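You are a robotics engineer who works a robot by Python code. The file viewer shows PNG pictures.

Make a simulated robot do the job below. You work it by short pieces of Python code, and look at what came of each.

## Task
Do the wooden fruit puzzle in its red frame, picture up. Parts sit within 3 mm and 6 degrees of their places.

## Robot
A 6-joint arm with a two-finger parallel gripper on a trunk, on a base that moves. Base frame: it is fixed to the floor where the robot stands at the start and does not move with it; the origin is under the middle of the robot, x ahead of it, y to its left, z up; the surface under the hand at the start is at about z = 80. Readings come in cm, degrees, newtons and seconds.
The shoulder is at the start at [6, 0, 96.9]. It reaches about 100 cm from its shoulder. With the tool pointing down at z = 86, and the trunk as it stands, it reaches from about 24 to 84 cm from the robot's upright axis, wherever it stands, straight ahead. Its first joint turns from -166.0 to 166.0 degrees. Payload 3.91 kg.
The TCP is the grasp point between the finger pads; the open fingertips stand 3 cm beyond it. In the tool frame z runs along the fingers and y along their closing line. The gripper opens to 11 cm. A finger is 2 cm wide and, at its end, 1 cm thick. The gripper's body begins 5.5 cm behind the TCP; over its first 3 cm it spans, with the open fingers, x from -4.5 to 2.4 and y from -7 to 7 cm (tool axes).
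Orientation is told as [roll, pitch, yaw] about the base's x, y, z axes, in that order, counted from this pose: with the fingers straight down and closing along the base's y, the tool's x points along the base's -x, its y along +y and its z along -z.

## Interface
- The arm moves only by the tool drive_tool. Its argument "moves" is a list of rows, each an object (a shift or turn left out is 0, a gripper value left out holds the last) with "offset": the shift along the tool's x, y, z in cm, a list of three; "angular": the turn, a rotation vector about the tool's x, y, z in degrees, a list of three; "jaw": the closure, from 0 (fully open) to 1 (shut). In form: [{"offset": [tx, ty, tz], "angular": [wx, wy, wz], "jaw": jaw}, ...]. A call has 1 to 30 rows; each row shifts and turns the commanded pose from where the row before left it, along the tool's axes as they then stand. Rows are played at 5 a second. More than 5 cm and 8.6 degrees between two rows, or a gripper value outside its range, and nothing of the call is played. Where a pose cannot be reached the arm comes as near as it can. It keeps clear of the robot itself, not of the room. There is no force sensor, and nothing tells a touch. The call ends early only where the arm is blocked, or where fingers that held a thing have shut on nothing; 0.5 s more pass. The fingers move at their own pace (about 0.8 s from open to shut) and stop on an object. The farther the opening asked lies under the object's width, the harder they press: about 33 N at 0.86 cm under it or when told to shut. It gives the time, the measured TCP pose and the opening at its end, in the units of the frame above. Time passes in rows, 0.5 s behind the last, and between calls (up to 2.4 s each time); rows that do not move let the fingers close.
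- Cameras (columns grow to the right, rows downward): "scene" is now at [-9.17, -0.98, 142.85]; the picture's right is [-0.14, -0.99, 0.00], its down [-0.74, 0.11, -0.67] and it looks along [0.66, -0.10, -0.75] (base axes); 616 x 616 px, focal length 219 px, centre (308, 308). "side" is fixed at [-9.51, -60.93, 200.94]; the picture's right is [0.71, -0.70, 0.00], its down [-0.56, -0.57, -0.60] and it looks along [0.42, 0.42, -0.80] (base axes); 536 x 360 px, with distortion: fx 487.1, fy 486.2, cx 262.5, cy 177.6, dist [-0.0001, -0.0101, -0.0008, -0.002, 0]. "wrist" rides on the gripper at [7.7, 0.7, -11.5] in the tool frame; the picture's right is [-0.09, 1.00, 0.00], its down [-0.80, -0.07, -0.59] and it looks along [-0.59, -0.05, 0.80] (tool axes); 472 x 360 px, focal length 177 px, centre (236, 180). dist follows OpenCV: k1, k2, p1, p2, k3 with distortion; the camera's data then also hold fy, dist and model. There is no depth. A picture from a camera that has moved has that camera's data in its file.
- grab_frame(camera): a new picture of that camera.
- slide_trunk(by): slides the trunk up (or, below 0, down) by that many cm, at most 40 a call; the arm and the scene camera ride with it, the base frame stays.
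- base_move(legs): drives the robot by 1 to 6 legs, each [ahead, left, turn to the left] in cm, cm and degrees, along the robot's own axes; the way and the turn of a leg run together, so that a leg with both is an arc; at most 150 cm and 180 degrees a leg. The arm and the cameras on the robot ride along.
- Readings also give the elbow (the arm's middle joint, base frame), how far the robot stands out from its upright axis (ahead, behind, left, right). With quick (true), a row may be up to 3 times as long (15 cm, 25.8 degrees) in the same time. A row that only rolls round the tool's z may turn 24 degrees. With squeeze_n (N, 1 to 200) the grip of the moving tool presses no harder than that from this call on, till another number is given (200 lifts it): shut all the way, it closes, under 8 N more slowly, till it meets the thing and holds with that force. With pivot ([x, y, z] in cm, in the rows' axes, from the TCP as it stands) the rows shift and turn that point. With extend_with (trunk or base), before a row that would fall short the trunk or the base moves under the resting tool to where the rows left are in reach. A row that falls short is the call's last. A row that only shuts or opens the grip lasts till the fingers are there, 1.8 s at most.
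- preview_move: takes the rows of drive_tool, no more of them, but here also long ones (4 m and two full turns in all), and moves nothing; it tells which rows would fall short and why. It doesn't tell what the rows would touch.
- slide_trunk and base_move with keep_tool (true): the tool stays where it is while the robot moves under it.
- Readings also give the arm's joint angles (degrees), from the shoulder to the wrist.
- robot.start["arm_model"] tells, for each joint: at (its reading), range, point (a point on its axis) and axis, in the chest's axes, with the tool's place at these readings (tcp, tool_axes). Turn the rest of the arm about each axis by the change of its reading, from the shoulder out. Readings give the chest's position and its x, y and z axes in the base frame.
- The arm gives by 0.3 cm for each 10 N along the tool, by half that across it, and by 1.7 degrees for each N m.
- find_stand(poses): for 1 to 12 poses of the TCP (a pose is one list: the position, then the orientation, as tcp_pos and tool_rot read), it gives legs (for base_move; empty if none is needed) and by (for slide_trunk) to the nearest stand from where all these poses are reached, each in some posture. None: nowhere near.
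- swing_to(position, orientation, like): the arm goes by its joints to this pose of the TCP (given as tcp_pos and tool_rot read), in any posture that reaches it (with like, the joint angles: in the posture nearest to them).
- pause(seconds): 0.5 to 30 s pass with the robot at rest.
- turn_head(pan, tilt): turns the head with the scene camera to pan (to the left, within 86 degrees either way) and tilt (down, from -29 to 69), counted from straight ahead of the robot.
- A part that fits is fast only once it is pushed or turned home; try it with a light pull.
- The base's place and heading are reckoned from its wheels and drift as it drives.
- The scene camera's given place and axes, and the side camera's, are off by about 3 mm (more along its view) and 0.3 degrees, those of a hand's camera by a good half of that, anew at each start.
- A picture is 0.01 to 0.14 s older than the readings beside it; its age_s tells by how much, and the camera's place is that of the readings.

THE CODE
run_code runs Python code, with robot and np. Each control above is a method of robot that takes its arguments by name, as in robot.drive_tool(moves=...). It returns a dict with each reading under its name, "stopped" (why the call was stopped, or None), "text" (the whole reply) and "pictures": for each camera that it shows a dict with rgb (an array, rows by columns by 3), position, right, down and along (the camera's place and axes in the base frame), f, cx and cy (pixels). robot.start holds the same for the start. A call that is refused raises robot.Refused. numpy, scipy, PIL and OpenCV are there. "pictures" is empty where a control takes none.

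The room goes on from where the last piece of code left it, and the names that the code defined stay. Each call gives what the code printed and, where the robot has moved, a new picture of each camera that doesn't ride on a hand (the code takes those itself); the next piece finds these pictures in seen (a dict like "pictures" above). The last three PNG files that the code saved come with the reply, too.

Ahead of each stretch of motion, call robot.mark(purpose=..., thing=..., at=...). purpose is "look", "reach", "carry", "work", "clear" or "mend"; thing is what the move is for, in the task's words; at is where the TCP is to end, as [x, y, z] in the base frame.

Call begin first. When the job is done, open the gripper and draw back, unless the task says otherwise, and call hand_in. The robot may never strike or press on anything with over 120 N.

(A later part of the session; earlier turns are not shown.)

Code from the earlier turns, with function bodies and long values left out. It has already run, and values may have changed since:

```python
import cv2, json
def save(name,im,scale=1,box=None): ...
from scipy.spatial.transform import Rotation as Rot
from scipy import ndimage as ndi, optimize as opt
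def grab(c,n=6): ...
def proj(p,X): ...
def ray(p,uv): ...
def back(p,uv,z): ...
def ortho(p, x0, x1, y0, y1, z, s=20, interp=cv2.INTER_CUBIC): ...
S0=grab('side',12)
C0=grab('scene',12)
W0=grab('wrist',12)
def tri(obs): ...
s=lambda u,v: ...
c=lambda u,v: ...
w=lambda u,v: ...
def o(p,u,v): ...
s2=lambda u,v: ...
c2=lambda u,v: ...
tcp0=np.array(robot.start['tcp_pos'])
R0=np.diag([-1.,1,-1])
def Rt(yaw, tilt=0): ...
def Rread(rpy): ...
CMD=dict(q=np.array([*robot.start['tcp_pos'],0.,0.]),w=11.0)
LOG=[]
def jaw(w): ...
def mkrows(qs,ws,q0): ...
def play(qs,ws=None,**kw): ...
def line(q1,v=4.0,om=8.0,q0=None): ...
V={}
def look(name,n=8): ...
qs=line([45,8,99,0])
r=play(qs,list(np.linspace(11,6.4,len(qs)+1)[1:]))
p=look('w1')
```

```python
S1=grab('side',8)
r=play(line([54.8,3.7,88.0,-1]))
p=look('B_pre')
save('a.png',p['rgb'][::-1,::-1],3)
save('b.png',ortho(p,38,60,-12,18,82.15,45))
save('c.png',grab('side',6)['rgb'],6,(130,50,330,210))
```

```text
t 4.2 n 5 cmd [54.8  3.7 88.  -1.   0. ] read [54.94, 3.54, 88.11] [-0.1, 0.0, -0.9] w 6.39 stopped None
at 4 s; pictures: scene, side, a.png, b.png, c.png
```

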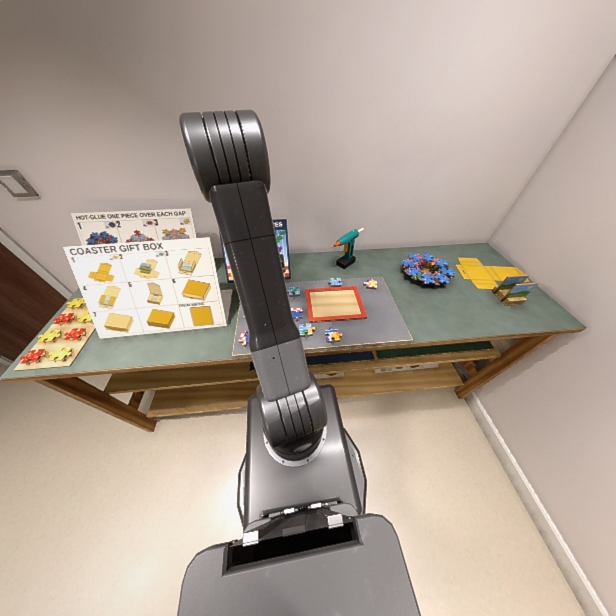

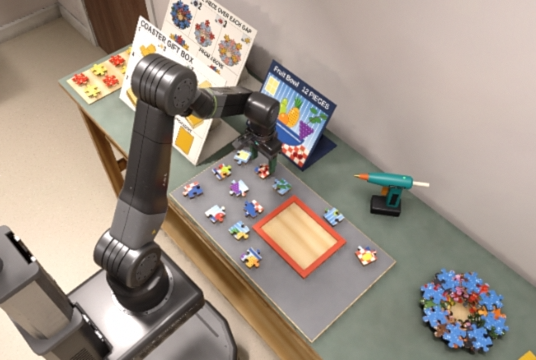

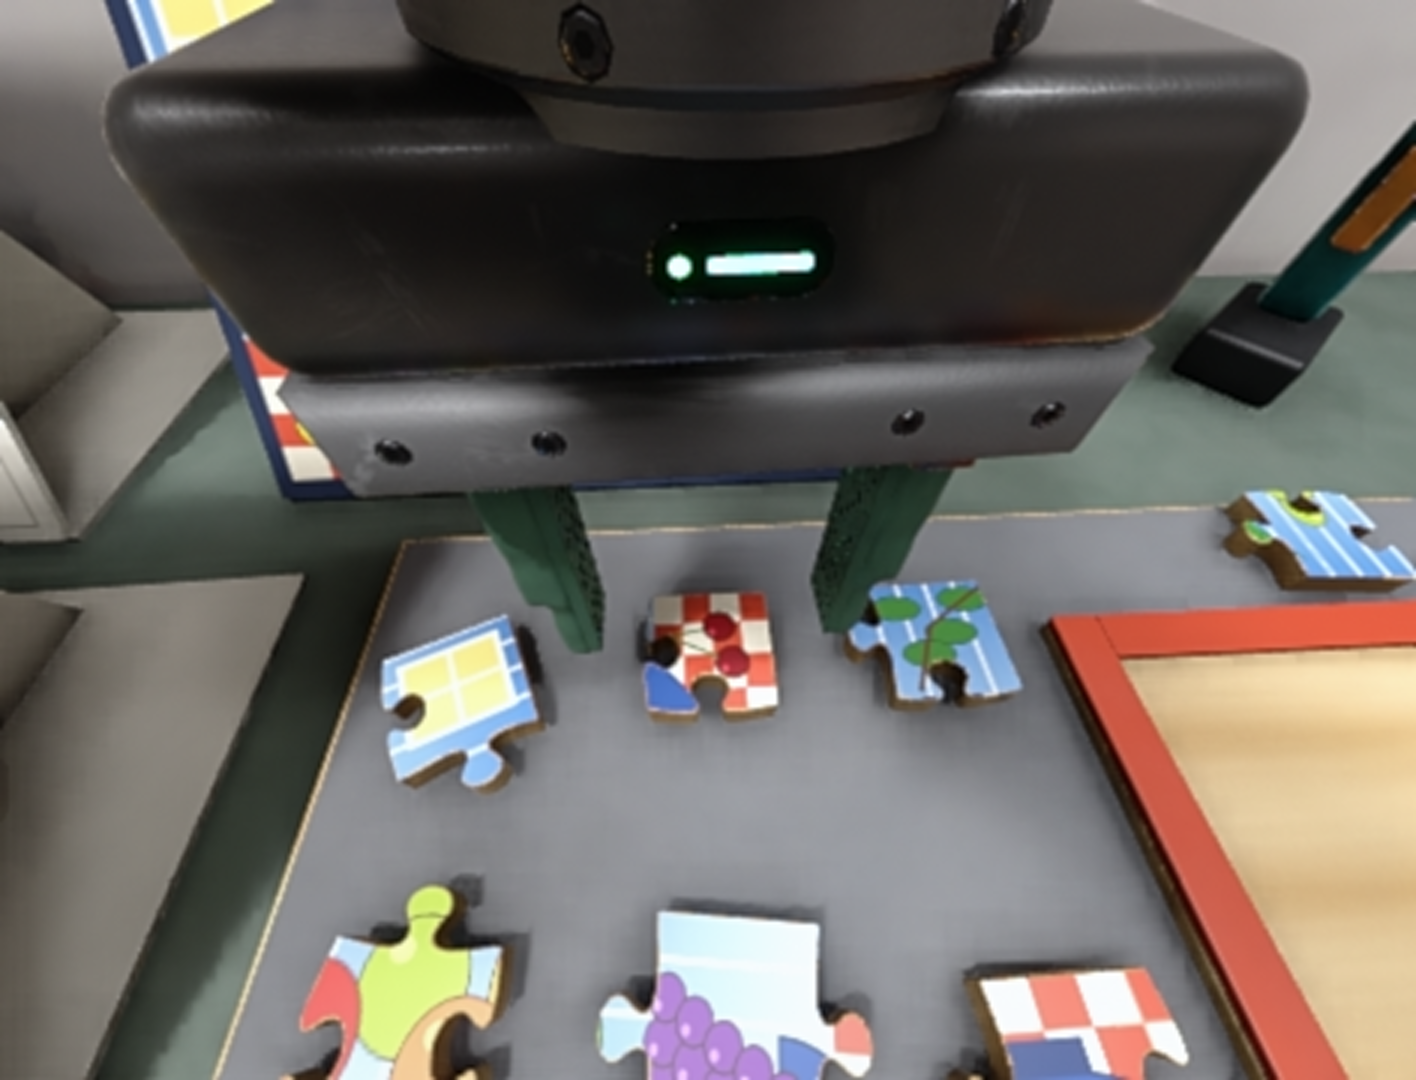

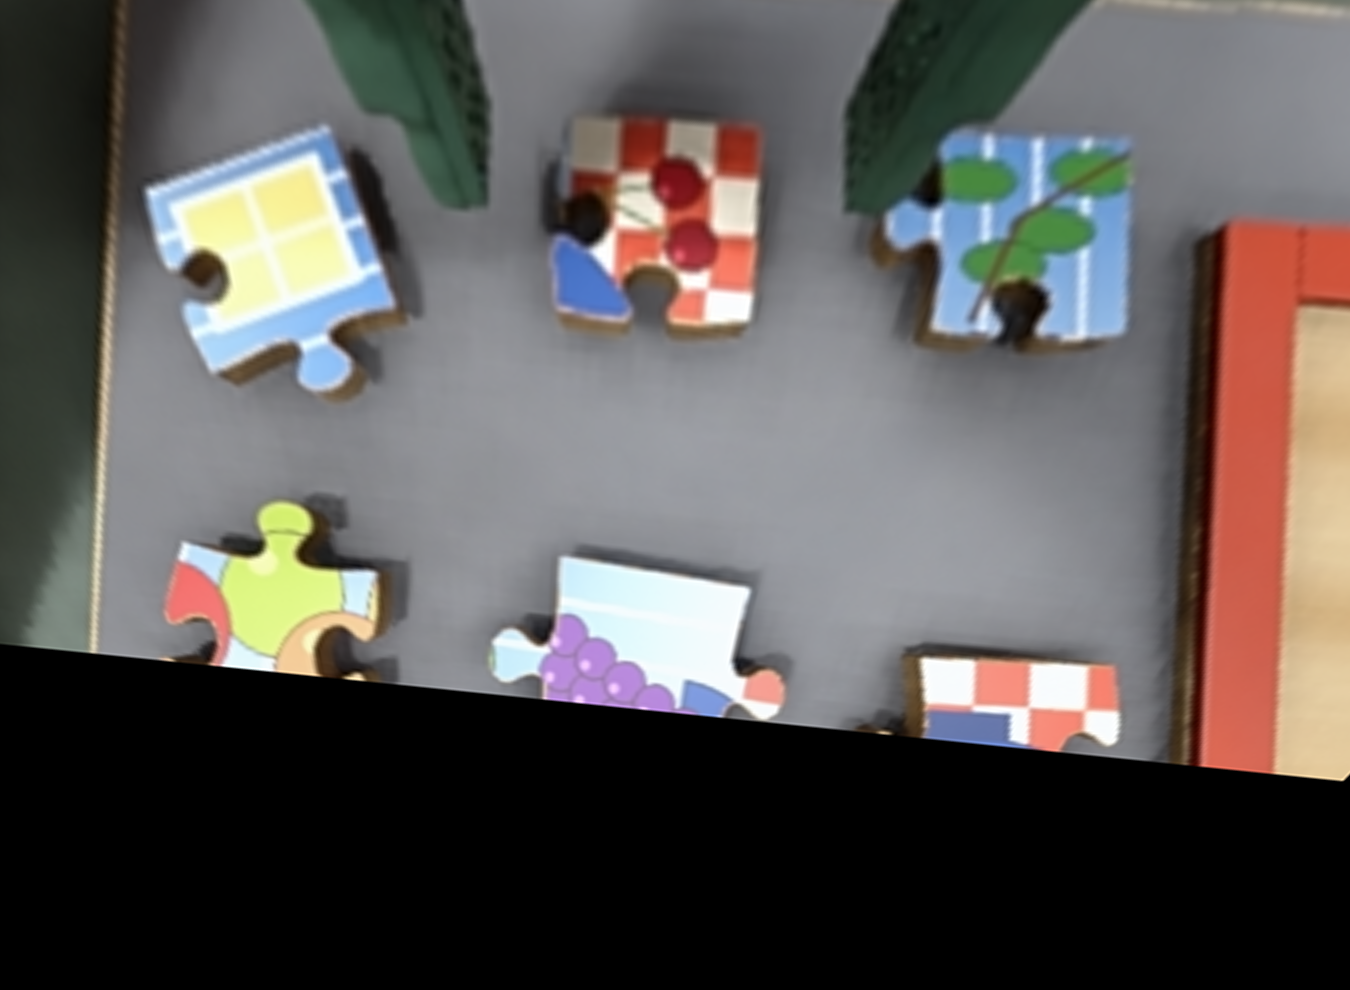

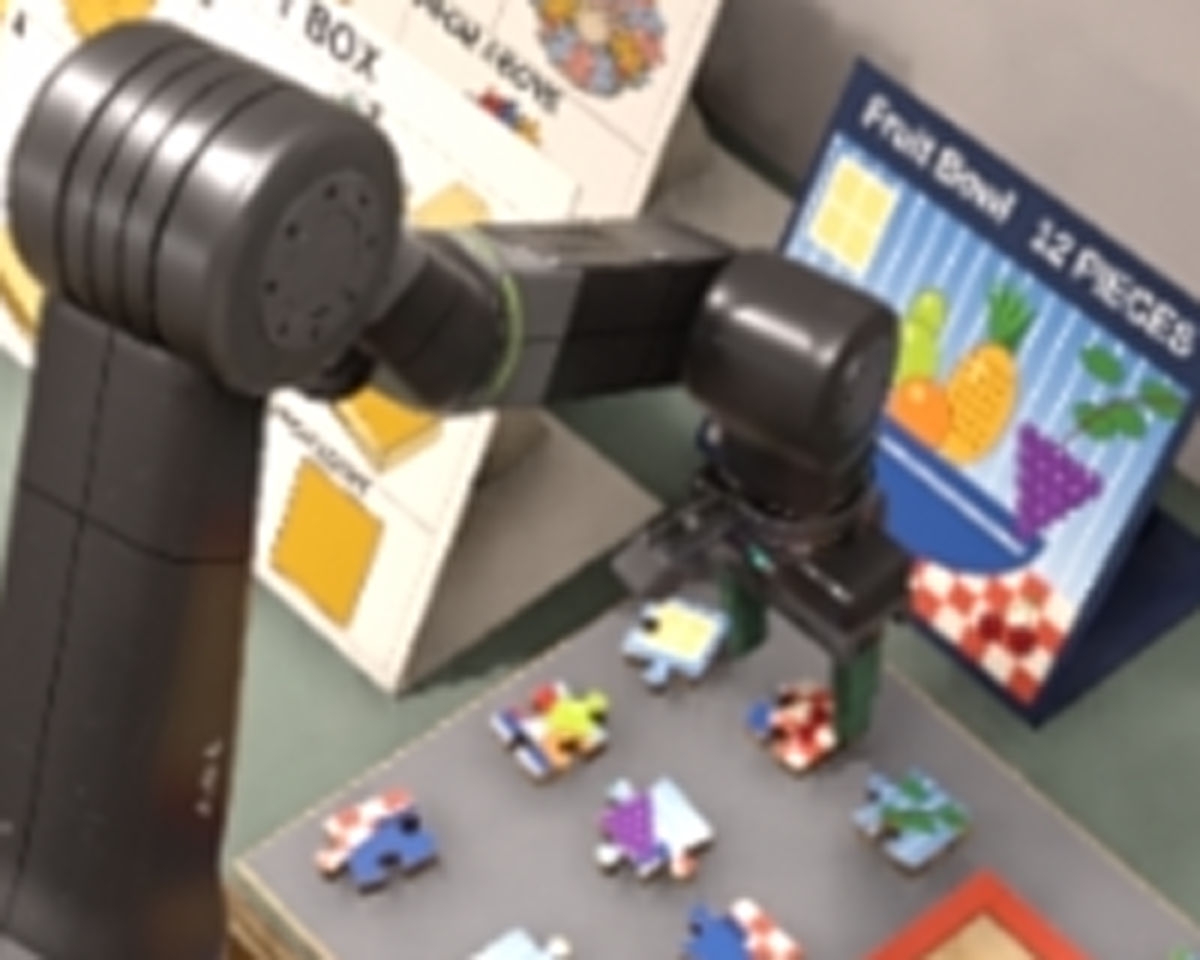

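```python
p=look('B_pre',24)
im=p['rgb'][::-1,::-1]
g=lambda im,k=.6:255*(np.clip(im,0,255)/255)**k
save('a.png',g(im),10,(120,185,265,275))
save('b.png',g(im),10,(260,160,400,250))
save('c.png',g(im),12,(370,140,472,230))
```

```text
at 4 s; pictures: a.png, b.png, c.png
```

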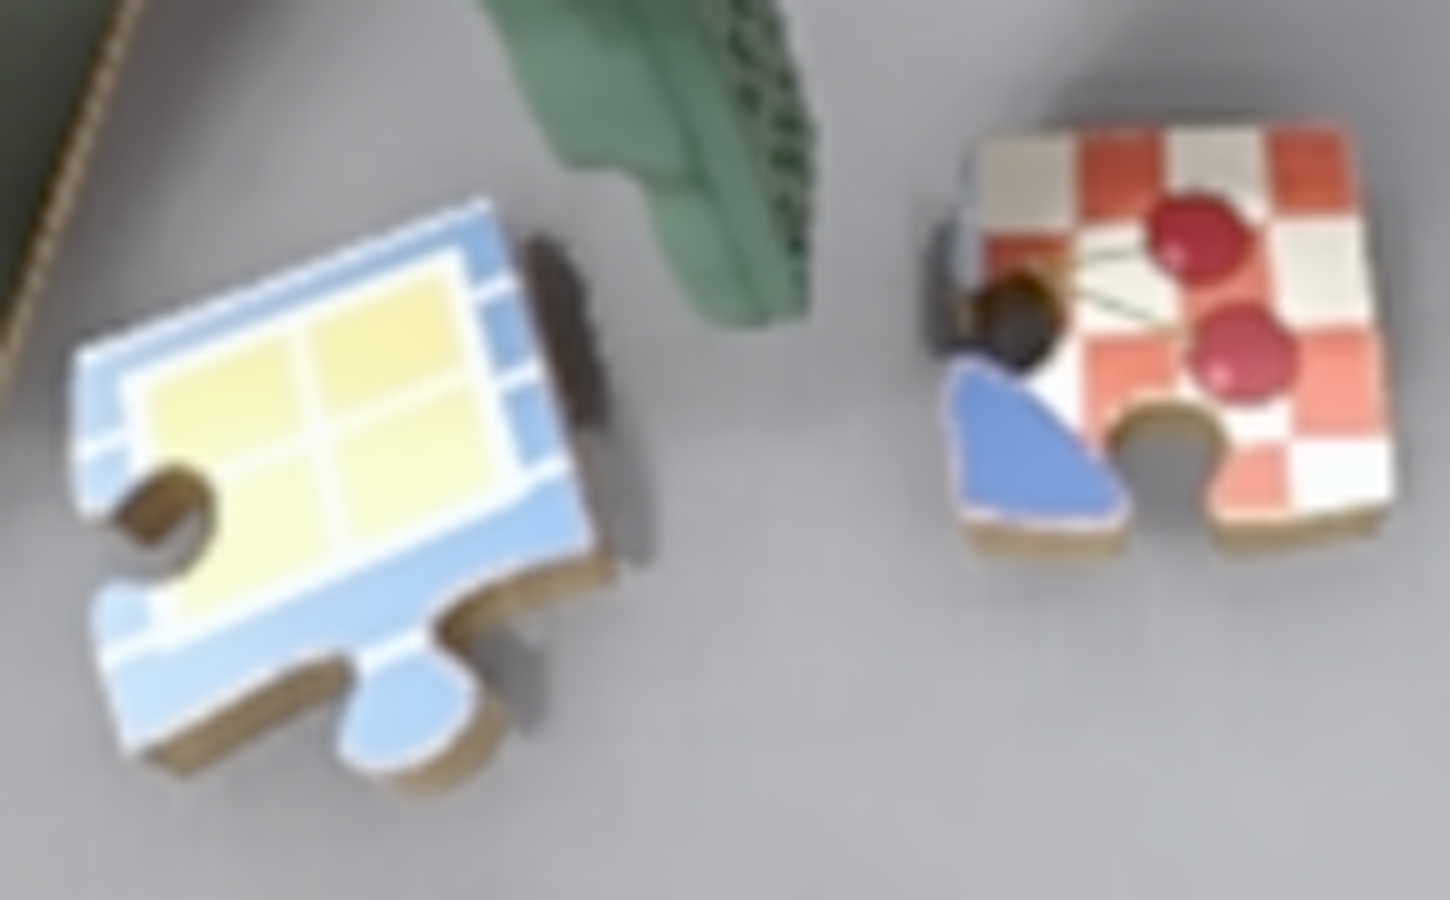

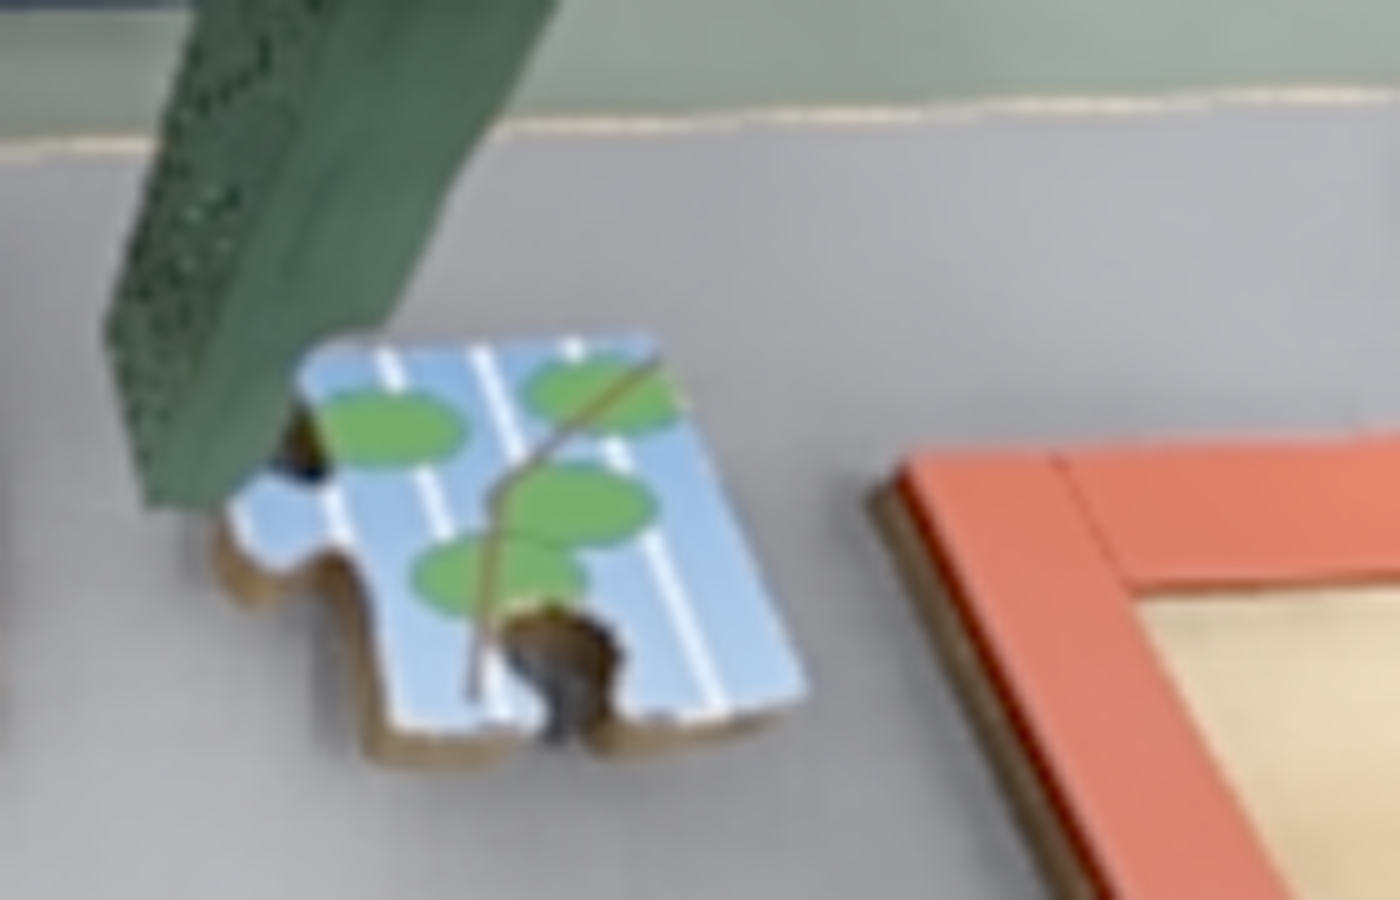

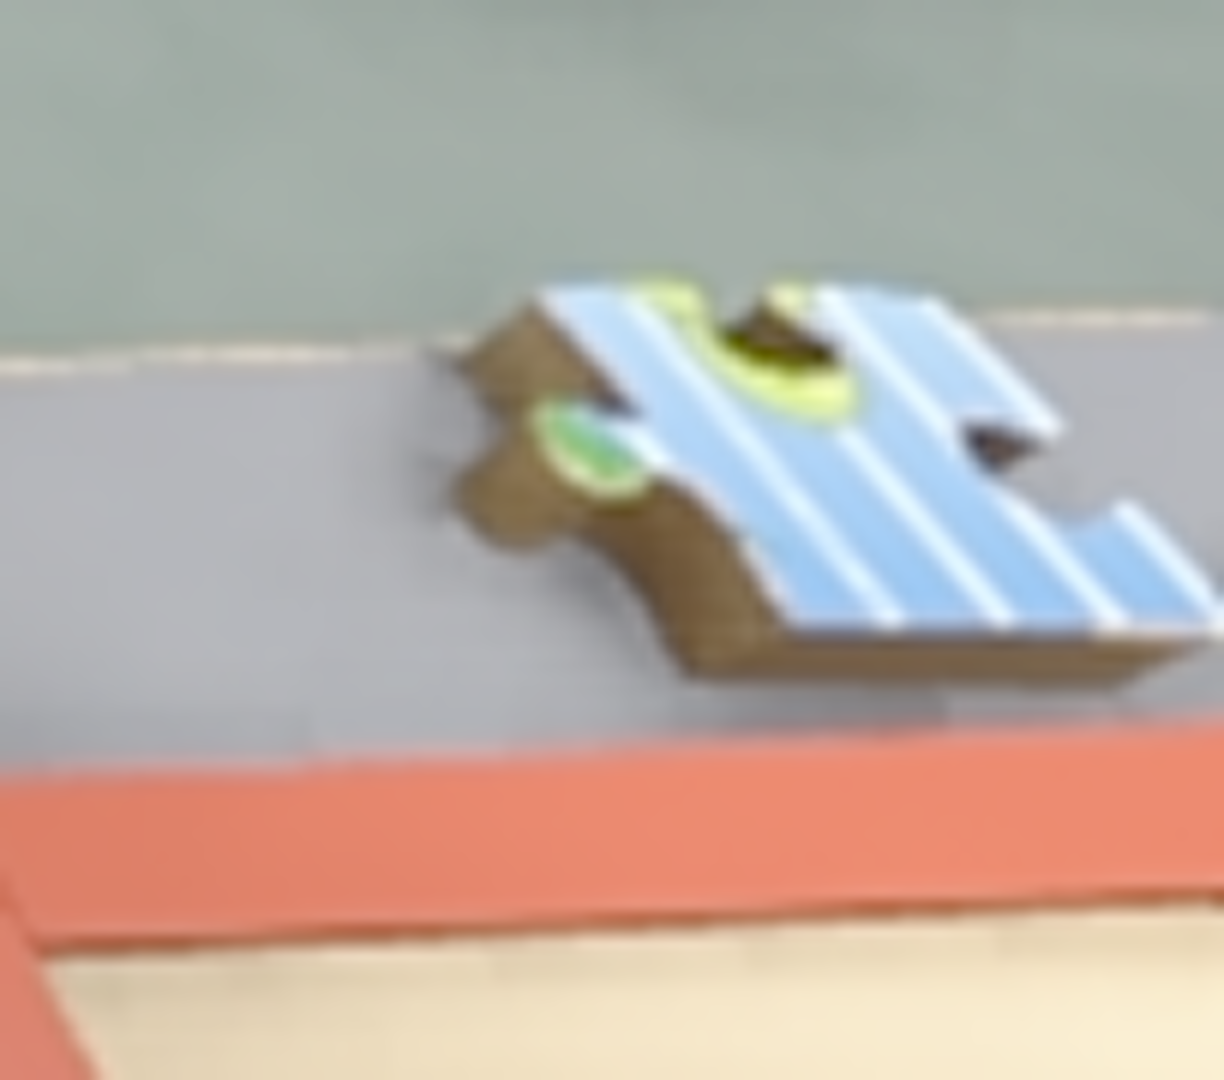

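```python
import time
CELL=dict(A=(0,0),D=(0,1),K=(0,2),C=(0,3),J=(1,0),F=(1,1),L=(1,2),G=(1,3),E=(2,0),H=(2,1),I=(2,2),B=(2,3))
SV=[[1,1,-1],[1,-1,-1],[1,1,1]]; SH=[[1,1,-1,1],[1,1,-1,-1]]
PAR={}; PRI={}
def addp(n,v,s): PAR[n]=np.array(v,float); PRI[n]=(np.array(v,float),np.ones(len(v))*np.array(s,float))
addp('mount',[0]*6,[.2]*3+[.2]*3)
addp('shape',[4.3,4.3,0.02,0.1,0.1,0.1,0.3,0.2,0.1],[.2,.2,.05,.03,.03,.03,.05,.05,.05])
addp('zl',[82.15],[.5]); addp('th',[1.3],[.5]); addp('zp',[82.6],[.5])
addp('frame',[46.2,-18.9,-2.5],[2,2,5]); addp('fsz',[17.4,13.1,1.7,81.8,0.6,0.],[1,1,1,1,1,.02])
for r_ in range(3):
    for c_ in range(3): addp(f'V{r_}{c_}',[0]*7,[.03,.06,.03,.03,.03,.1,.1])
for r_ in range(2):
    for c_ in range(4): addp(f'H{r_}{c_}',[0]*7,[.03,.06,.03,.03,.03,.1,.1])
for i in range(4):
    for j in range(5): addp(f'N{i}{j}',[0,0],[.03,.03])
INIT=dict(A=(54.44,12,-70),B=(55.15,3.42,87),C=(54.78,-4.96,-2),D=(57.5,-22.1,175),E=(54.2,-36.7,72),F=(45.43,12.07,-8),G=(45.14,3.9,81),H=(43.18,-4.3,178),I=(35.07,12.8,-105),J=(34.14,2.07,-3),K=(35.36,-6.7,88),L=(31.7,-15.1,178))
for k,v in INIT.items(): addp('l'+k,v,[3,3,20])
def node(i,j):
    s=PAR['shape']; n=PAR[f'N{i}{j}']
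    return np.array([(j-2)*s[0]+(n[0] if 0<j<4 else 0),(1.5-i)*s[1]+(n[1] if 0<i<3 else 0)])
def bz(n):
    t=((np.arange(n)+.5)/n)[:,None]
    return np.hstack([(1-t)**3,3*t*(1-t)**2,3*t*t*(1-t),t**3]),np.hstack([-3*(1-t)**2,3*(1-t)**2-6*t*(1-t),6*t*(1-t)-3*t*t,3*t*t])
BZ,DBZ=bz(16)
def edge(P0,P1,name,sg):
    e=P1-P0
    if name is None:
        t=((np.arange(28)+.5)/28)[:,None]; return P0+t*e,np.tile(e,(28,1))
    a,b,c,d,ee,sw,sh=PAR[name]; _,_,_,dip,nw,nh,hh,hw,_=PAR['shape']
    nw*=1+sw; hw*=1+sw; hh*=1+sh; nh*=1+sh
    cp=np.array([[0,0],[.2,a],[.5+b+d-2*nw+hw,2*nh-hh+c+.1-dip],[.5-nw+b,nh+c],[.5-hw+b-d,hh+c],[.5+hw+b-d,hh+c],[.5+nw+b,nh+c],[.5+b+d+2*nw-hw,2*nh-hh+c+.1-dip],[.8,ee],[1,0]])
    k=PAR['shape'][8]-.1; cp[2,0]+=k; cp[7,0]-=k
    cp=P0+cp[:,:1]*e+cp[:,1:]*sg*np.array([-e[1],e[0]])
    return np.vstack([BZ@cp[i:i+4] for i in(0,3,6)]),np.vstack([DBZ@cp[i:i+4] for i in(0,3,6)])
def center(k):
    r,c=CELL[k]; s=PAR['shape']; return np.array([(c-1.5)*s[0],(1-r)*s[1]])
def enames(k):
    r,c=CELL[k]
    return [f'H{r}{c}' if r<2 else None,f'V{r}{c}' if c<3 else None,f'H{r-1}{c}' if r>0 else None,f'V{r}{c-1}' if c>0 else None]
def sdeps(k):
    r,c=CELL[k]; return ['shape']+[n for n in enames(k) if n]+[f'N{r+a}{c+b}' for a in(0,1) for b in(0,1)]
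_oc={}
def outline(k):
    key=b''.join(PAR[n].tobytes() for n in sdeps(k))
    if k in _oc and _oc[k][0]==key: return _oc[k][1]
    r,c=CELL[k]; nb,nr,nt,nl=enames(k)
    b=edge(node(r+1,c),node(r+1,c+1),nb,SH[r][c] if nb else 0)
    rr=edge(node(r+1,c+1),node(r,c+1),nr,-SV[r][c] if nr else 0)
    t=edge(node(r,c),node(r,c+1),nt,SH[r-1][c] if nt else 0)
    l=edge(node(r+1,c),node(r,c),nl,-SV[r][c-1] if nl else 0)
    Pn=np.vstack([b[0],rr[0],t[0][::-1],l[0][::-1]])-center(k); T=np.vstack([b[1],rr[1],-t[1][::-1],-l[1][::-1]])
    side=np.concatenate([np.full(len(x[0]),i) for i,x in enumerate((b,rr,t,l))])
    T/=np.linalg.norm(T,axis=1)[:,None]; N=np.stack([T[:,1],-T[:,0]],1); Pn=Pn-N*PAR['shape'][2]
    f=lambda a:np.stack([a[:,1],-a[:,0],0*a[:,0]],1)   # (u,v)->(x,y,0)
    _oc[k]=(key,(f(Pn),f(N),side)); return _oc[k][1]
def Rz(a):
    a=np.radians(a); return np.array([[np.cos(a),-np.sin(a),0],[np.sin(a),np.cos(a),0],[0,0,1]])
def RV(v): return cv2.Rodrigues(np.radians(np.array(v,float)))[0]
# nominal mount
ms=[];mr=[]
for p in V.values():
    R=Rread(p['read']['tool_rot']); ms.append(R.T@(p['position']-p['read']['tcp_pos'])); mr.append(R.T@np.stack([p['right'],p['down'],p['along']],1))
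print(np.round(ms,3)); MT=np.mean(ms,0); MR=Rot.from_matrix(mr).mean().as_matrix(); print(MR.round(4))
def addview(n):
    p=V[n]; Rc=Rt(*p['cmd'][3:]); d=np.r_[np.array(p['read']['tcp_pos'])-p['cmd'][:3],Rot.from_matrix(Rread(p['read']['tool_rot'])@Rc.T).as_rotvec(degrees=True)]
    p['dread']=d; p['Rc']=Rc; addp('v'+n,d,[.06]*3+[.12]*3)
    p['co']=[ndi.spline_filter(p['rgb'][...,i].astype(float),3) for i in range(3)]
def tool(n):
    d=PAR['v'+n]; return V[n]['cmd'][:3]+d[:3],RV(d[3:])@V[n]['Rc']
def cam(n):
    t,R=tool(n); m=PAR['mount']; Rc=R@RV(m[3:])@MR
    return dict(position=t+R@(MT+m[:3]),right=Rc[:,0],down=Rc[:,1],along=Rc[:,2],f=177.,cx=236.,cy=180.,rgb=V[n]['rgb'])
def rect(w,h,z,sg,step=.3):
    Pn=[];N=[]
    for n,a,b in[((1,0),h,w),((-1,0),h,w),((0,1),w,h),((0,-1),w,h)]:
        m=50 if n[0] else 38; t=np.linspace(-.48,.48,m)*b; n=np.array(n,float); tt=np.array([-n[1],n[0]])
        Pn.append(np.c_[n*a/2+t[:,None]*tt,np.full(m,z)]); N.append(np.tile(np.r_[n*sg,0],(m,1)))
    return np.vstack(Pn),np.vstack(N)
# objects: 'lX' loose top, 'bX' loose bottom, 'pX..' placed top, 'hX..' held top, 'fo','fi','ff'
def pose(o,n=None):
    if o[0] in 'lb': q=PAR['l'+o[1:]]; return np.r_[q[:2],PAR['zl'][0]-(PAR['th'][0] if o[0]=='b' else 0)],Rz(q[2])
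    if o[0]=='p': q=PAR[o]; return np.r_[q[:2],PAR['zp']],Rz(q[2])
    if o[0]=='h':
        q=PAR[o]; t,R=tool(n); R=R@R0; return t+R@q[:3],R@RV([q[3],q[4],0])@Rz(q[5])
def geom(o,n):
    if o[0]=='f':
        w,h,rw,z,rh,bias=PAR['fsz']; q=PAR['frame']
        Pn,N=rect(w+2*rw,h+2*rw,z,1) if o=='fo' else rect(w,h,z if o=='fi' else z-rh,-1)
        R=Rz(q[2]); return Pn@R.T+np.r_[q[:2],0],N@R.T
    Pn,N,_=outline(o[1]); t,R=pose(o,n); return Pn@R.T+t,N@R.T
def deps(o,n):
    d=['mount','v'+n]
    if o[0]=='f': return d+['frame','fsz']
    d+=sdeps(o[1])
    return d+{'l':[o,'zl'],'b':['l'+o[1:],'zl','th'],'p':[o,'zp'],'h':[o]}[o[0]]
for n in V: addview(n)
def overlay(n,objs,box,s=45,z=None,name=None):
    x0,x1,y0,y1=box; c=cam(n); z=PAR['zl'][0] if z is None else z
    im=np.ascontiguousarray(np.clip(ortho(c,x0,x1,y0,y1,z,s),0,255).astype(np.uint8))
    for o in objs:
        X,_=geom(o,n); X=back(c,proj(c,X),z)
        for x in X:
            cv2.circle(im,(int(((y1-x[1])*s-.5)*16),int(((x1-x[0])*s-.5)*16)),16,(0,255,0) if o[0]!='h' else (255,0,255),-1,cv2.LINE_AA,4)
    if name: save(name,im)
    return im
LO=['l'+k for k in CELL]
_=overlay('w1',LO+['fo','fi'],(28,63,-32,18),28,name='a.png')
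_=overlay('B_pre',LO+['fo','fi'],(42,62,-26,16),34,name='b.png')
```

```text
[[  7.64    0.64  -11.391]
 [  7.728   0.587 -11.236]
 [  7.931   0.616 -11.431]]
[[-8.650e-02 -8.004e-01 -5.931e-01]
 [ 9.962e-01 -6.950e-02 -5.160e-02]
 [ 1.000e-04 -5.954e-01  8.035e-01]]
at 4 s; pictures: a.png, b.png
```

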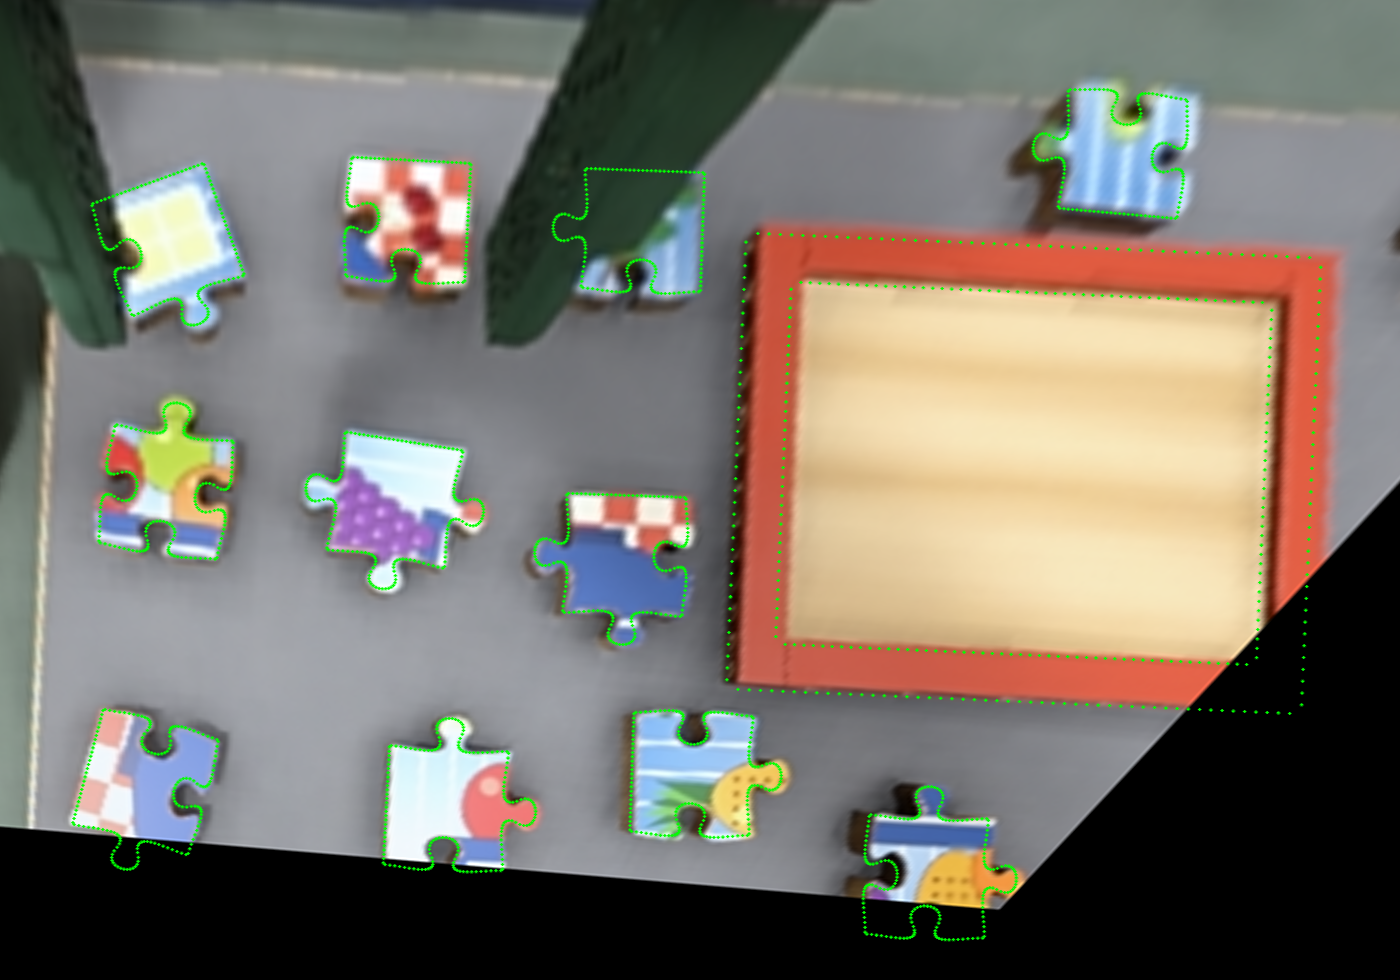

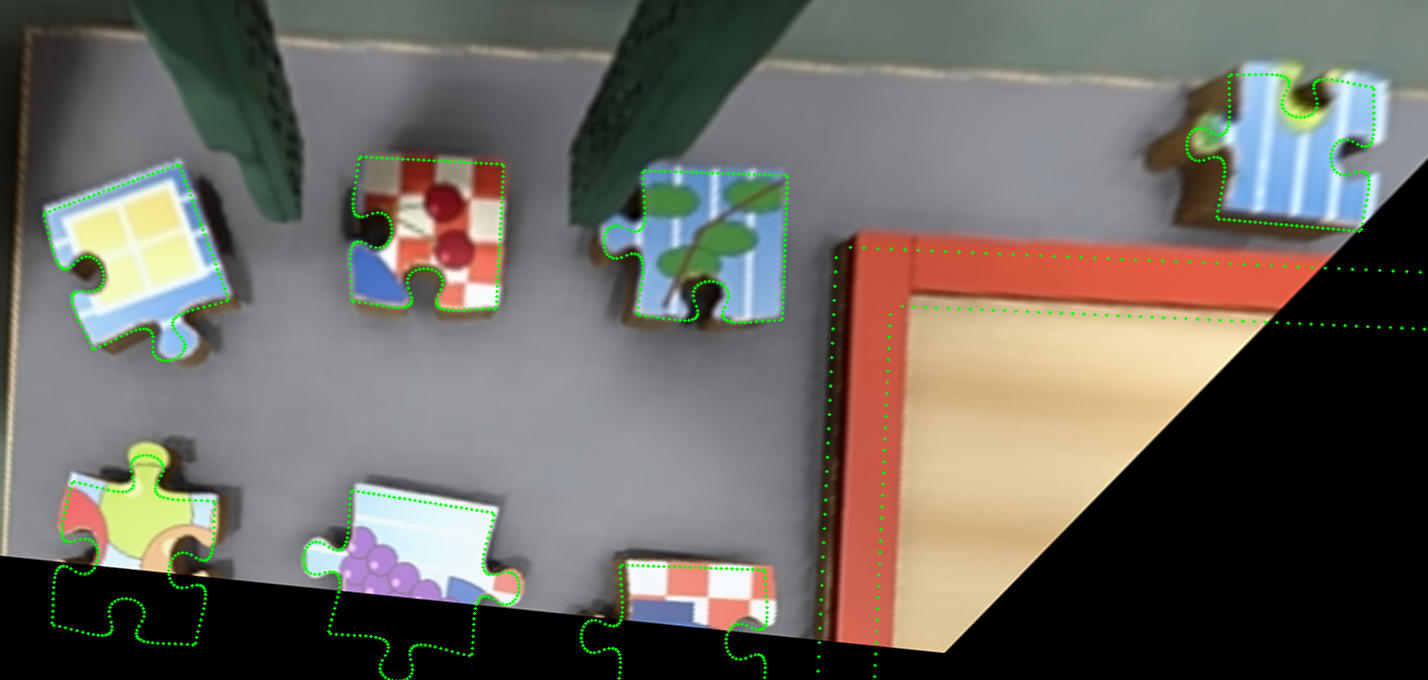

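```python
MT=np.array([7.7,.7,-11.5])
def addview(n):
    p=V[n]; Rc=Rt(*p['cmd'][3:]); d=np.r_[np.array(p['read']['tcp_pos'])-p['cmd'][:3],Rot.from_matrix(Rread(p['read']['tool_rot'])@Rc.T).as_rotvec(degrees=True)]
    R2=Rot.from_matrix(np.stack([p['right'],p['down'],p['along']],1)@MR.T).as_matrix()
    d2=np.r_[p['position']-R2@MT-p['cmd'][:3],Rot.from_matrix(R2@Rc.T).as_rotvec(degrees=True)]
    p['dread']=d; p['dcam']=d2; p['Rc']=Rc; addp('v'+n,(d+d2)/2,[.06]*3+[.12]*3)
    p['co']=[ndi.spline_filter(p['rgb'][...,i].astype(float),3) for i in range(3)]
    # gripper mask
    m=np.zeros((360,472),np.uint8)
    cv2.fillPoly(m,[np.int32([[100,203],[365,188],[392,228],[445,315],[445,360],[28,360],[30,320],[83,238]])],1)
    w=p['read']['gripper_width']; c=dict(position=MT,right=MR[:,0],down=MR[:,1],along=MR[:,2],f=177.,cx=236.,cy=180.)
    for sg in(-1,1):
        X=np.array([[x,sg*(w/2+y)-.15,z] for z,hw,tk in[(3.1,.9,.8),(0,1.1,1.6),(-6,1.3,2.)] for x in(-hw,hw) for y in(-.05,tk)])
        cv2.fillConvexPoly(m,cv2.convexHull(np.int32(np.round(proj(c,X)-.5))),1)
    p['mask']=cv2.dilate(m,np.ones((3,3),np.uint8))
    p.setdefault('objs',[])
for n in V: addview(n); print(n,V[n]['dread'].round(2),V[n]['dcam'].round(2))
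def silhouette(o,n,c,grow=3):
    m=np.zeros((360,472),np.uint8); X,_=geom(o,n); t,R=pose(o,n)
    if ((X-c['position'])@c['along']).min()<2: return m
    for h in np.linspace(0,PAR['th'][0],5): cv2.fillPoly(m,[np.int32(np.round((proj(c,X-h*R[:,2])-.5)*16))],1,shift=4)
    return cv2.dilate(m,np.ones((grow,grow),np.uint8))
def top_mask(o,n,c):
    m=np.zeros((360,472),np.uint8); X,_=geom(o,n)
    cv2.fillPoly(m,[np.int32(np.round((proj(c,X)-.5)*16))],1,shift=4); return m
OBS={}
def measure(n,rng=2.5,objs=None):
    p=V[n]; c=cam(n)
    sil={o:silhouette(o,n,c,5) for o in p['objs'] if o[0] in 'lph'}
    for o in (objs or p['objs']):
        OBS.pop((n,o),None)
        X,N=geom(o,n); dep=(X-c['position'])@c['along']; uv=proj(c,X)
        T=np.cross([0,0,1],N); tv=proj(c,X+.01*T)-uv; nv=proj(c,X+.01*N)-uv
        nn=np.stack([tv[:,1],-tv[:,0]],1); nn/=np.linalg.norm(nn,axis=1)[:,None]; nn*=np.sign((nn*nv).sum(1))[:,None]
        ok=(dep>2)&(uv[:,0]>4)&(uv[:,0]<468)&(uv[:,1]>4)&(uv[:,1]<356)
        if ok.sum()<8: continue
        m=p['mask'].copy()
        for o2,s_ in sil.items():
            if o[0]!='h' and o2[1:]!=o[1:] or (o2[0]=='h' and o[0]!='h'): m|=s_
        facing=((c['position']-X)*N).sum(1)/(c['position'][2]-X[:,2])
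        sidepx=facing*np.abs((nn*nv).sum(1))*100   # px of wall per cm of height
        if o[0]=='b': ok&=sidepx*PAR['th'][0]>2.5; m|=cv2.dilate(top_mask('l'+o[1:],n,c),np.ones((5,5),np.uint8))
        if o=='ff': ok&=sidepx*PAR['fsz'][4]>2
        if o=='fi': ok&=(sidepx*PAR['fsz'][4]>2.5)|(sidepx<0.2)
        ij=np.clip(np.nan_to_num(uv),0,[471,359]).astype(int); ok&=m[ij[:,1],ij[:,0]]==0
        idx=np.nonzero(ok)[0]
        if len(idx)<8: continue
        ts=np.arange(-rng-.5,rng+.51,.125); Q=uv[idx,None]+ts[None,:,None]*nn[idx,None]-.5
        pr=np.stack([ndi.map_coordinates(co,[Q[...,1],Q[...,0]],order=3,prefilter=False,mode='nearest') for co in p['co']],-1)
        gr=(pr[:,4:]-pr[:,:-4])*2; t2=ts[2:-2]; gm=np.linalg.norm(gr,axis=2)
        lum=gr.sum(2)
        sc=gm*np.exp(-.5*(t2/(rng*.8))**2)
        if o[0]=='b' or o=='ff': sc=sc*(lum>0)
        elif o=='fi': sc=sc*np.where(sidepx[idx,None]>1,lum<0,lum>0)
        else: sc=sc*np.where(sidepx[idx,None]>1.5,lum<0,1)
        pk=np.zeros_like(sc,bool); pk[:,1:-1]=(gm[:,1:-1]>=gm[:,:-2])&(gm[:,1:-1]>gm[:,2:]); sc=sc*pk
        j=np.clip(sc.argmax(1),1,len(t2)-2); a=np.arange(len(idx)); g0,g1,g2=gm[a,j-1],gm[a,j],gm[a,j+1]
        t=t2[j]+.125*np.clip(.5*(g0-g2)/(g0-2*g1+g2-1e-9),-1,1); good=(sc.max(1)>0)&(g1>14)
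        sp=np.linalg.norm(np.roll(uv,-1,0)-uv,axis=1)[idx]
        wt=np.sqrt(np.clip(sp/3,0,1))*np.clip(g1/50,.3,1)
        if good.sum()>=8: OBS[(n,o)]=dict(idx=idx[good],uv=(uv[idx]+t[:,None]*nn[idx])[good],nn=nn[idx][good],wt=wt[good])
addp('bias',[0.1,0],[.2,.2])
def resid(n,o):
    ob=OBS[(n,o)]; X,_=geom(o,n)
    return ((proj(cam(n),X[ob['idx']])-ob['uv'])*ob['nn']).sum(1)+(PAR['bias'][0] if o[0] in 'lph' else PAR['bias'][1] if o in('fi','ff') else 0)
SIG=.35
EXTRA=[]
def solve(free=None,views=None,it=3,sc=.4):
    keys=[k for k in OBS if views is None or k[0] in views]
    used=set(d for n,o in keys for d in deps(o,n)+['bias'])|set(d for e in EXTRA for d in e[0])
    names=[k for k in PAR if k in used and (free is None or (free(k) if callable(free) else k in free))]
    off={}; m=0
    for k in names: off[k]=m; m+=len(PAR[k])
    for _ in range(it):
        H=np.zeros((m,m)); gv=np.zeros(m)
        for k in names:
            i=off[k]+np.arange(len(PAR[k])); H[i,i]+=1/PRI[k][1]**2; gv[i]+=(PAR[k]-PRI[k][0])/PRI[k][1]**2
        terms=[(deps(o,n)+['bias'],(lambda n=n,o=o:resid(n,o)),OBS[(n,o)]['wt']) for n,o in keys]+[(e[0],e[1],None) for e in EXTRA]
        for ds,fn,wt in terms:
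            ds=[d for d in ds if d in off]
            if not ds: continue
            r0=fn(); J=[];ix=[]
            for d in ds:
                for i in range(len(PAR[d])):
                    old=PAR[d][i]; PAR[d][i]=old+1e-4; J.append((fn()-r0)/1e-4); PAR[d][i]=old; ix.append(off[d]+i)
            J=np.array(J); w=np.ones(len(r0)) if wt is None else (wt/SIG)**2/(1+(r0/sc)**2)
            H[np.ix_(ix,ix)]+=(J*w)@J.T; gv[ix]+=(J*w)@r0
        dx=-np.linalg.solve(H,gv)
        for k in names: PAR[k]+=dx[off[k]:off[k]+len(PAR[k])]
    sd=np.sqrt(np.diag(np.linalg.inv(H)))
    return {k:sd[off[k]:off[k]+len(PAR[k])] for k in names}
PAR['frame'][:2]=[46.35,-19.25]; PAR['zl'][0]=82.25
for n in V: V[n]['objs']=LO+['fo','fi','ff']+['b'+k for k in CELL]
t0=time.time()
for rng in(4,3,3):
    for n in V: measure(n,rng,LO+['fo','fi'])
    sd=solve(lambda k:k[0] in 'vlfz' or k=='shape',sc=1.)
for rng in(2.5,2,2,1.5):
    for n in V: measure(n,rng)
    sd=solve()
print(time.time()-t0)
np.set_printoptions(precision=3,suppress=True,linewidth=170)
for k in sd: print(k,PAR[k],sd[k] if k[0] not in 'VHN' else '')
for n in V: print(n,np.median(np.abs(np.concatenate([resid(*k) for k in OBS if k[0]==n]))))
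_=overlay('w1',LO+['fo','fi'],(28,63,-32,18),28,name='a.png')
_=overlay('B_pre',LO+['fo','fi'],(42,60,-12,16),50,name='b.png')
```

```text
w0 [ 0.   0.   0.  -0.1  0.   0. ] [ 0.06 -0.08 -0.11 -0.16  0.01 -0.04]
w1 [-0.05 -0.07  0.03  0.1   0.1   0.2 ] [-0.09 -0.17 -0.24  0.16  0.14  0.19]
B_pre [ 0.14 -0.16  0.11 -0.1   0.    0.1 ] [-0.08 -0.23  0.05 -0.1  -0.05  0.15]
9.542189598083496
mount [ 0.015  0.014  0.006  0.134 -0.124  0.054] [0.194 0.194 0.183 0.084 0.088 0.13 ]
shape [4.389 4.363 0.047 0.103 0.121 0.103 0.309 0.22  0.151] [0.013 0.013 0.004 0.017 0.005 0.009 0.01  0.013 0.026]
zl [82.153] [0.192]
th [1.149] [0.012]
frame [ 46.479 -19.438  -2.949] [0.21  0.221 0.141]
fsz [17.56  13.196  1.693 81.951  0.6    0.   ] [0.075 0.048 0.016 0.195 1.    0.02 ]
V00 [-0.014  0.05   0.006  0.009 -0.015  0.059  0.021] 
V01 [-0.005 -0.    -0.001 -0.008 -0.004  0.005 -0.003] 
V02 [-0.021  0.033 -0.005  0.004 -0.019 -0.043 -0.029] 
V10 [-0.017 -0.024 -0.003 -0.002 -0.019 -0.004  0.014] 
V11 [-0.019  0.044  0.003  0.    -0.02  -0.048 -0.033] 
V12 [-0.023 -0.027  0.001 -0.01  -0.011  0.027  0.037] 
V20 [-0.011  0.003 -0.001  0.    -0.023  0.037  0.03 ] 
V21 [-0.02   0.034  0.005  0.004 -0.013  0.028  0.02 ] 
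V22 [-0.01   0.019 -0.003  0.001 -0.023  0.005  0.026] 
H00 [-0.021  0.018 -0.002  0.002 -0.013 -0.004 -0.024] 
H01 [-0.022 -0.     0.005 -0.001 -0.027  0.033  0.01 ] 
H02 [-0.026  0.02   0.002  0.007 -0.024  0.012  0.045] 
H03 [-0.019 -0.049  0.002 -0.005 -0.025  0.033  0.003] 
H10 [-0.005 -0.031 -0.001  0.007  0.016 -0.019 -0.012] 
H11 [-0.005 -0.024 -0.004 -0.005 -0.003 -0.009 -0.033] 
H12 [-0.01   0.046  0.001  0.008 -0.01  -0.031 -0.056] 
H13 [ 0.013 -0.025  0.    -0.003 -0.015 -0.049 -0.014] 
N00 [0. 0.] 
N01 [-0.014  0.   ] 
N02 [0.013 0.   ] 
N03 [0.012 0.   ] 
N04 [0. 0.] 
N10 [ 0.    -0.004] 
N11 [-0.013 -0.042] 
N12 [ 0.009 -0.006] 
N13 [ 0.004 -0.011] 
N14 [ 0. -0.] 
N20 [ 0.    -0.005] 
N21 [-0.019  0.   ] 
N22 [0.008 0.018] 
N23 [ 0.003 -0.005] 
N24 [0.    0.001] 
N30 [0. 0.] 
N31 [-0.003  0.   ] 
N32 [-0.001  0.   ] 
N33 [0.005 0.   ] 
N34 [0. 0.] 
lA [ 54.564  11.965 -69.715] [0.204 0.202 0.272]
lB [55.241  3.378 86.574] [0.205 0.203 0.363]
lC [54.896 -4.886 -1.615] [0.207 0.206 0.342]
lD [ 57.776 -22.574 172.897] [0.218 0.225 0.309]
lE [ 54.558 -36.933  71.85 ] [0.231 0.254 0.657]
lF [45.68  12.1   -9.007] [0.2   0.2   0.312]
lG [45.285  3.841 80.253] [0.2   0.2   0.215]
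lH [ 43.26   -4.473 177.401] [0.202 0.204 0.226]
lI [  35.164   12.882 -106.036] [0.199 0.199 0.318]
lJ [34.276  1.946 -3.057] [0.2   0.201 0.29 ]
lK [35.348 -6.882 88.181] [0.202 0.205 0.318]
lL [ 31.794 -15.422 177.528] [0.207 0.216 0.395]
vw0 [ 0.031 -0.063 -0.064 -0.11   0.084 -0.001] [0.053 0.054 0.049 0.076 0.079 0.07 ]
vw1 [-0.06  -0.117 -0.027  0.118  0.029  0.158] [0.04  0.039 0.04  0.076 0.08  0.07 ]
vB_pre [ 0.018 -0.176  0.009 -0.159 -0.056  0.123] [0.047 0.047 0.043 0.073 0.083 0.071]
bias [ 0.25  -0.213] [0.031 0.103]
w0 0.13145386342619209
w1 0.1303255352892313
B_pre 0.12220214523338874
at 4 s; pictures: a.png, b.png
```

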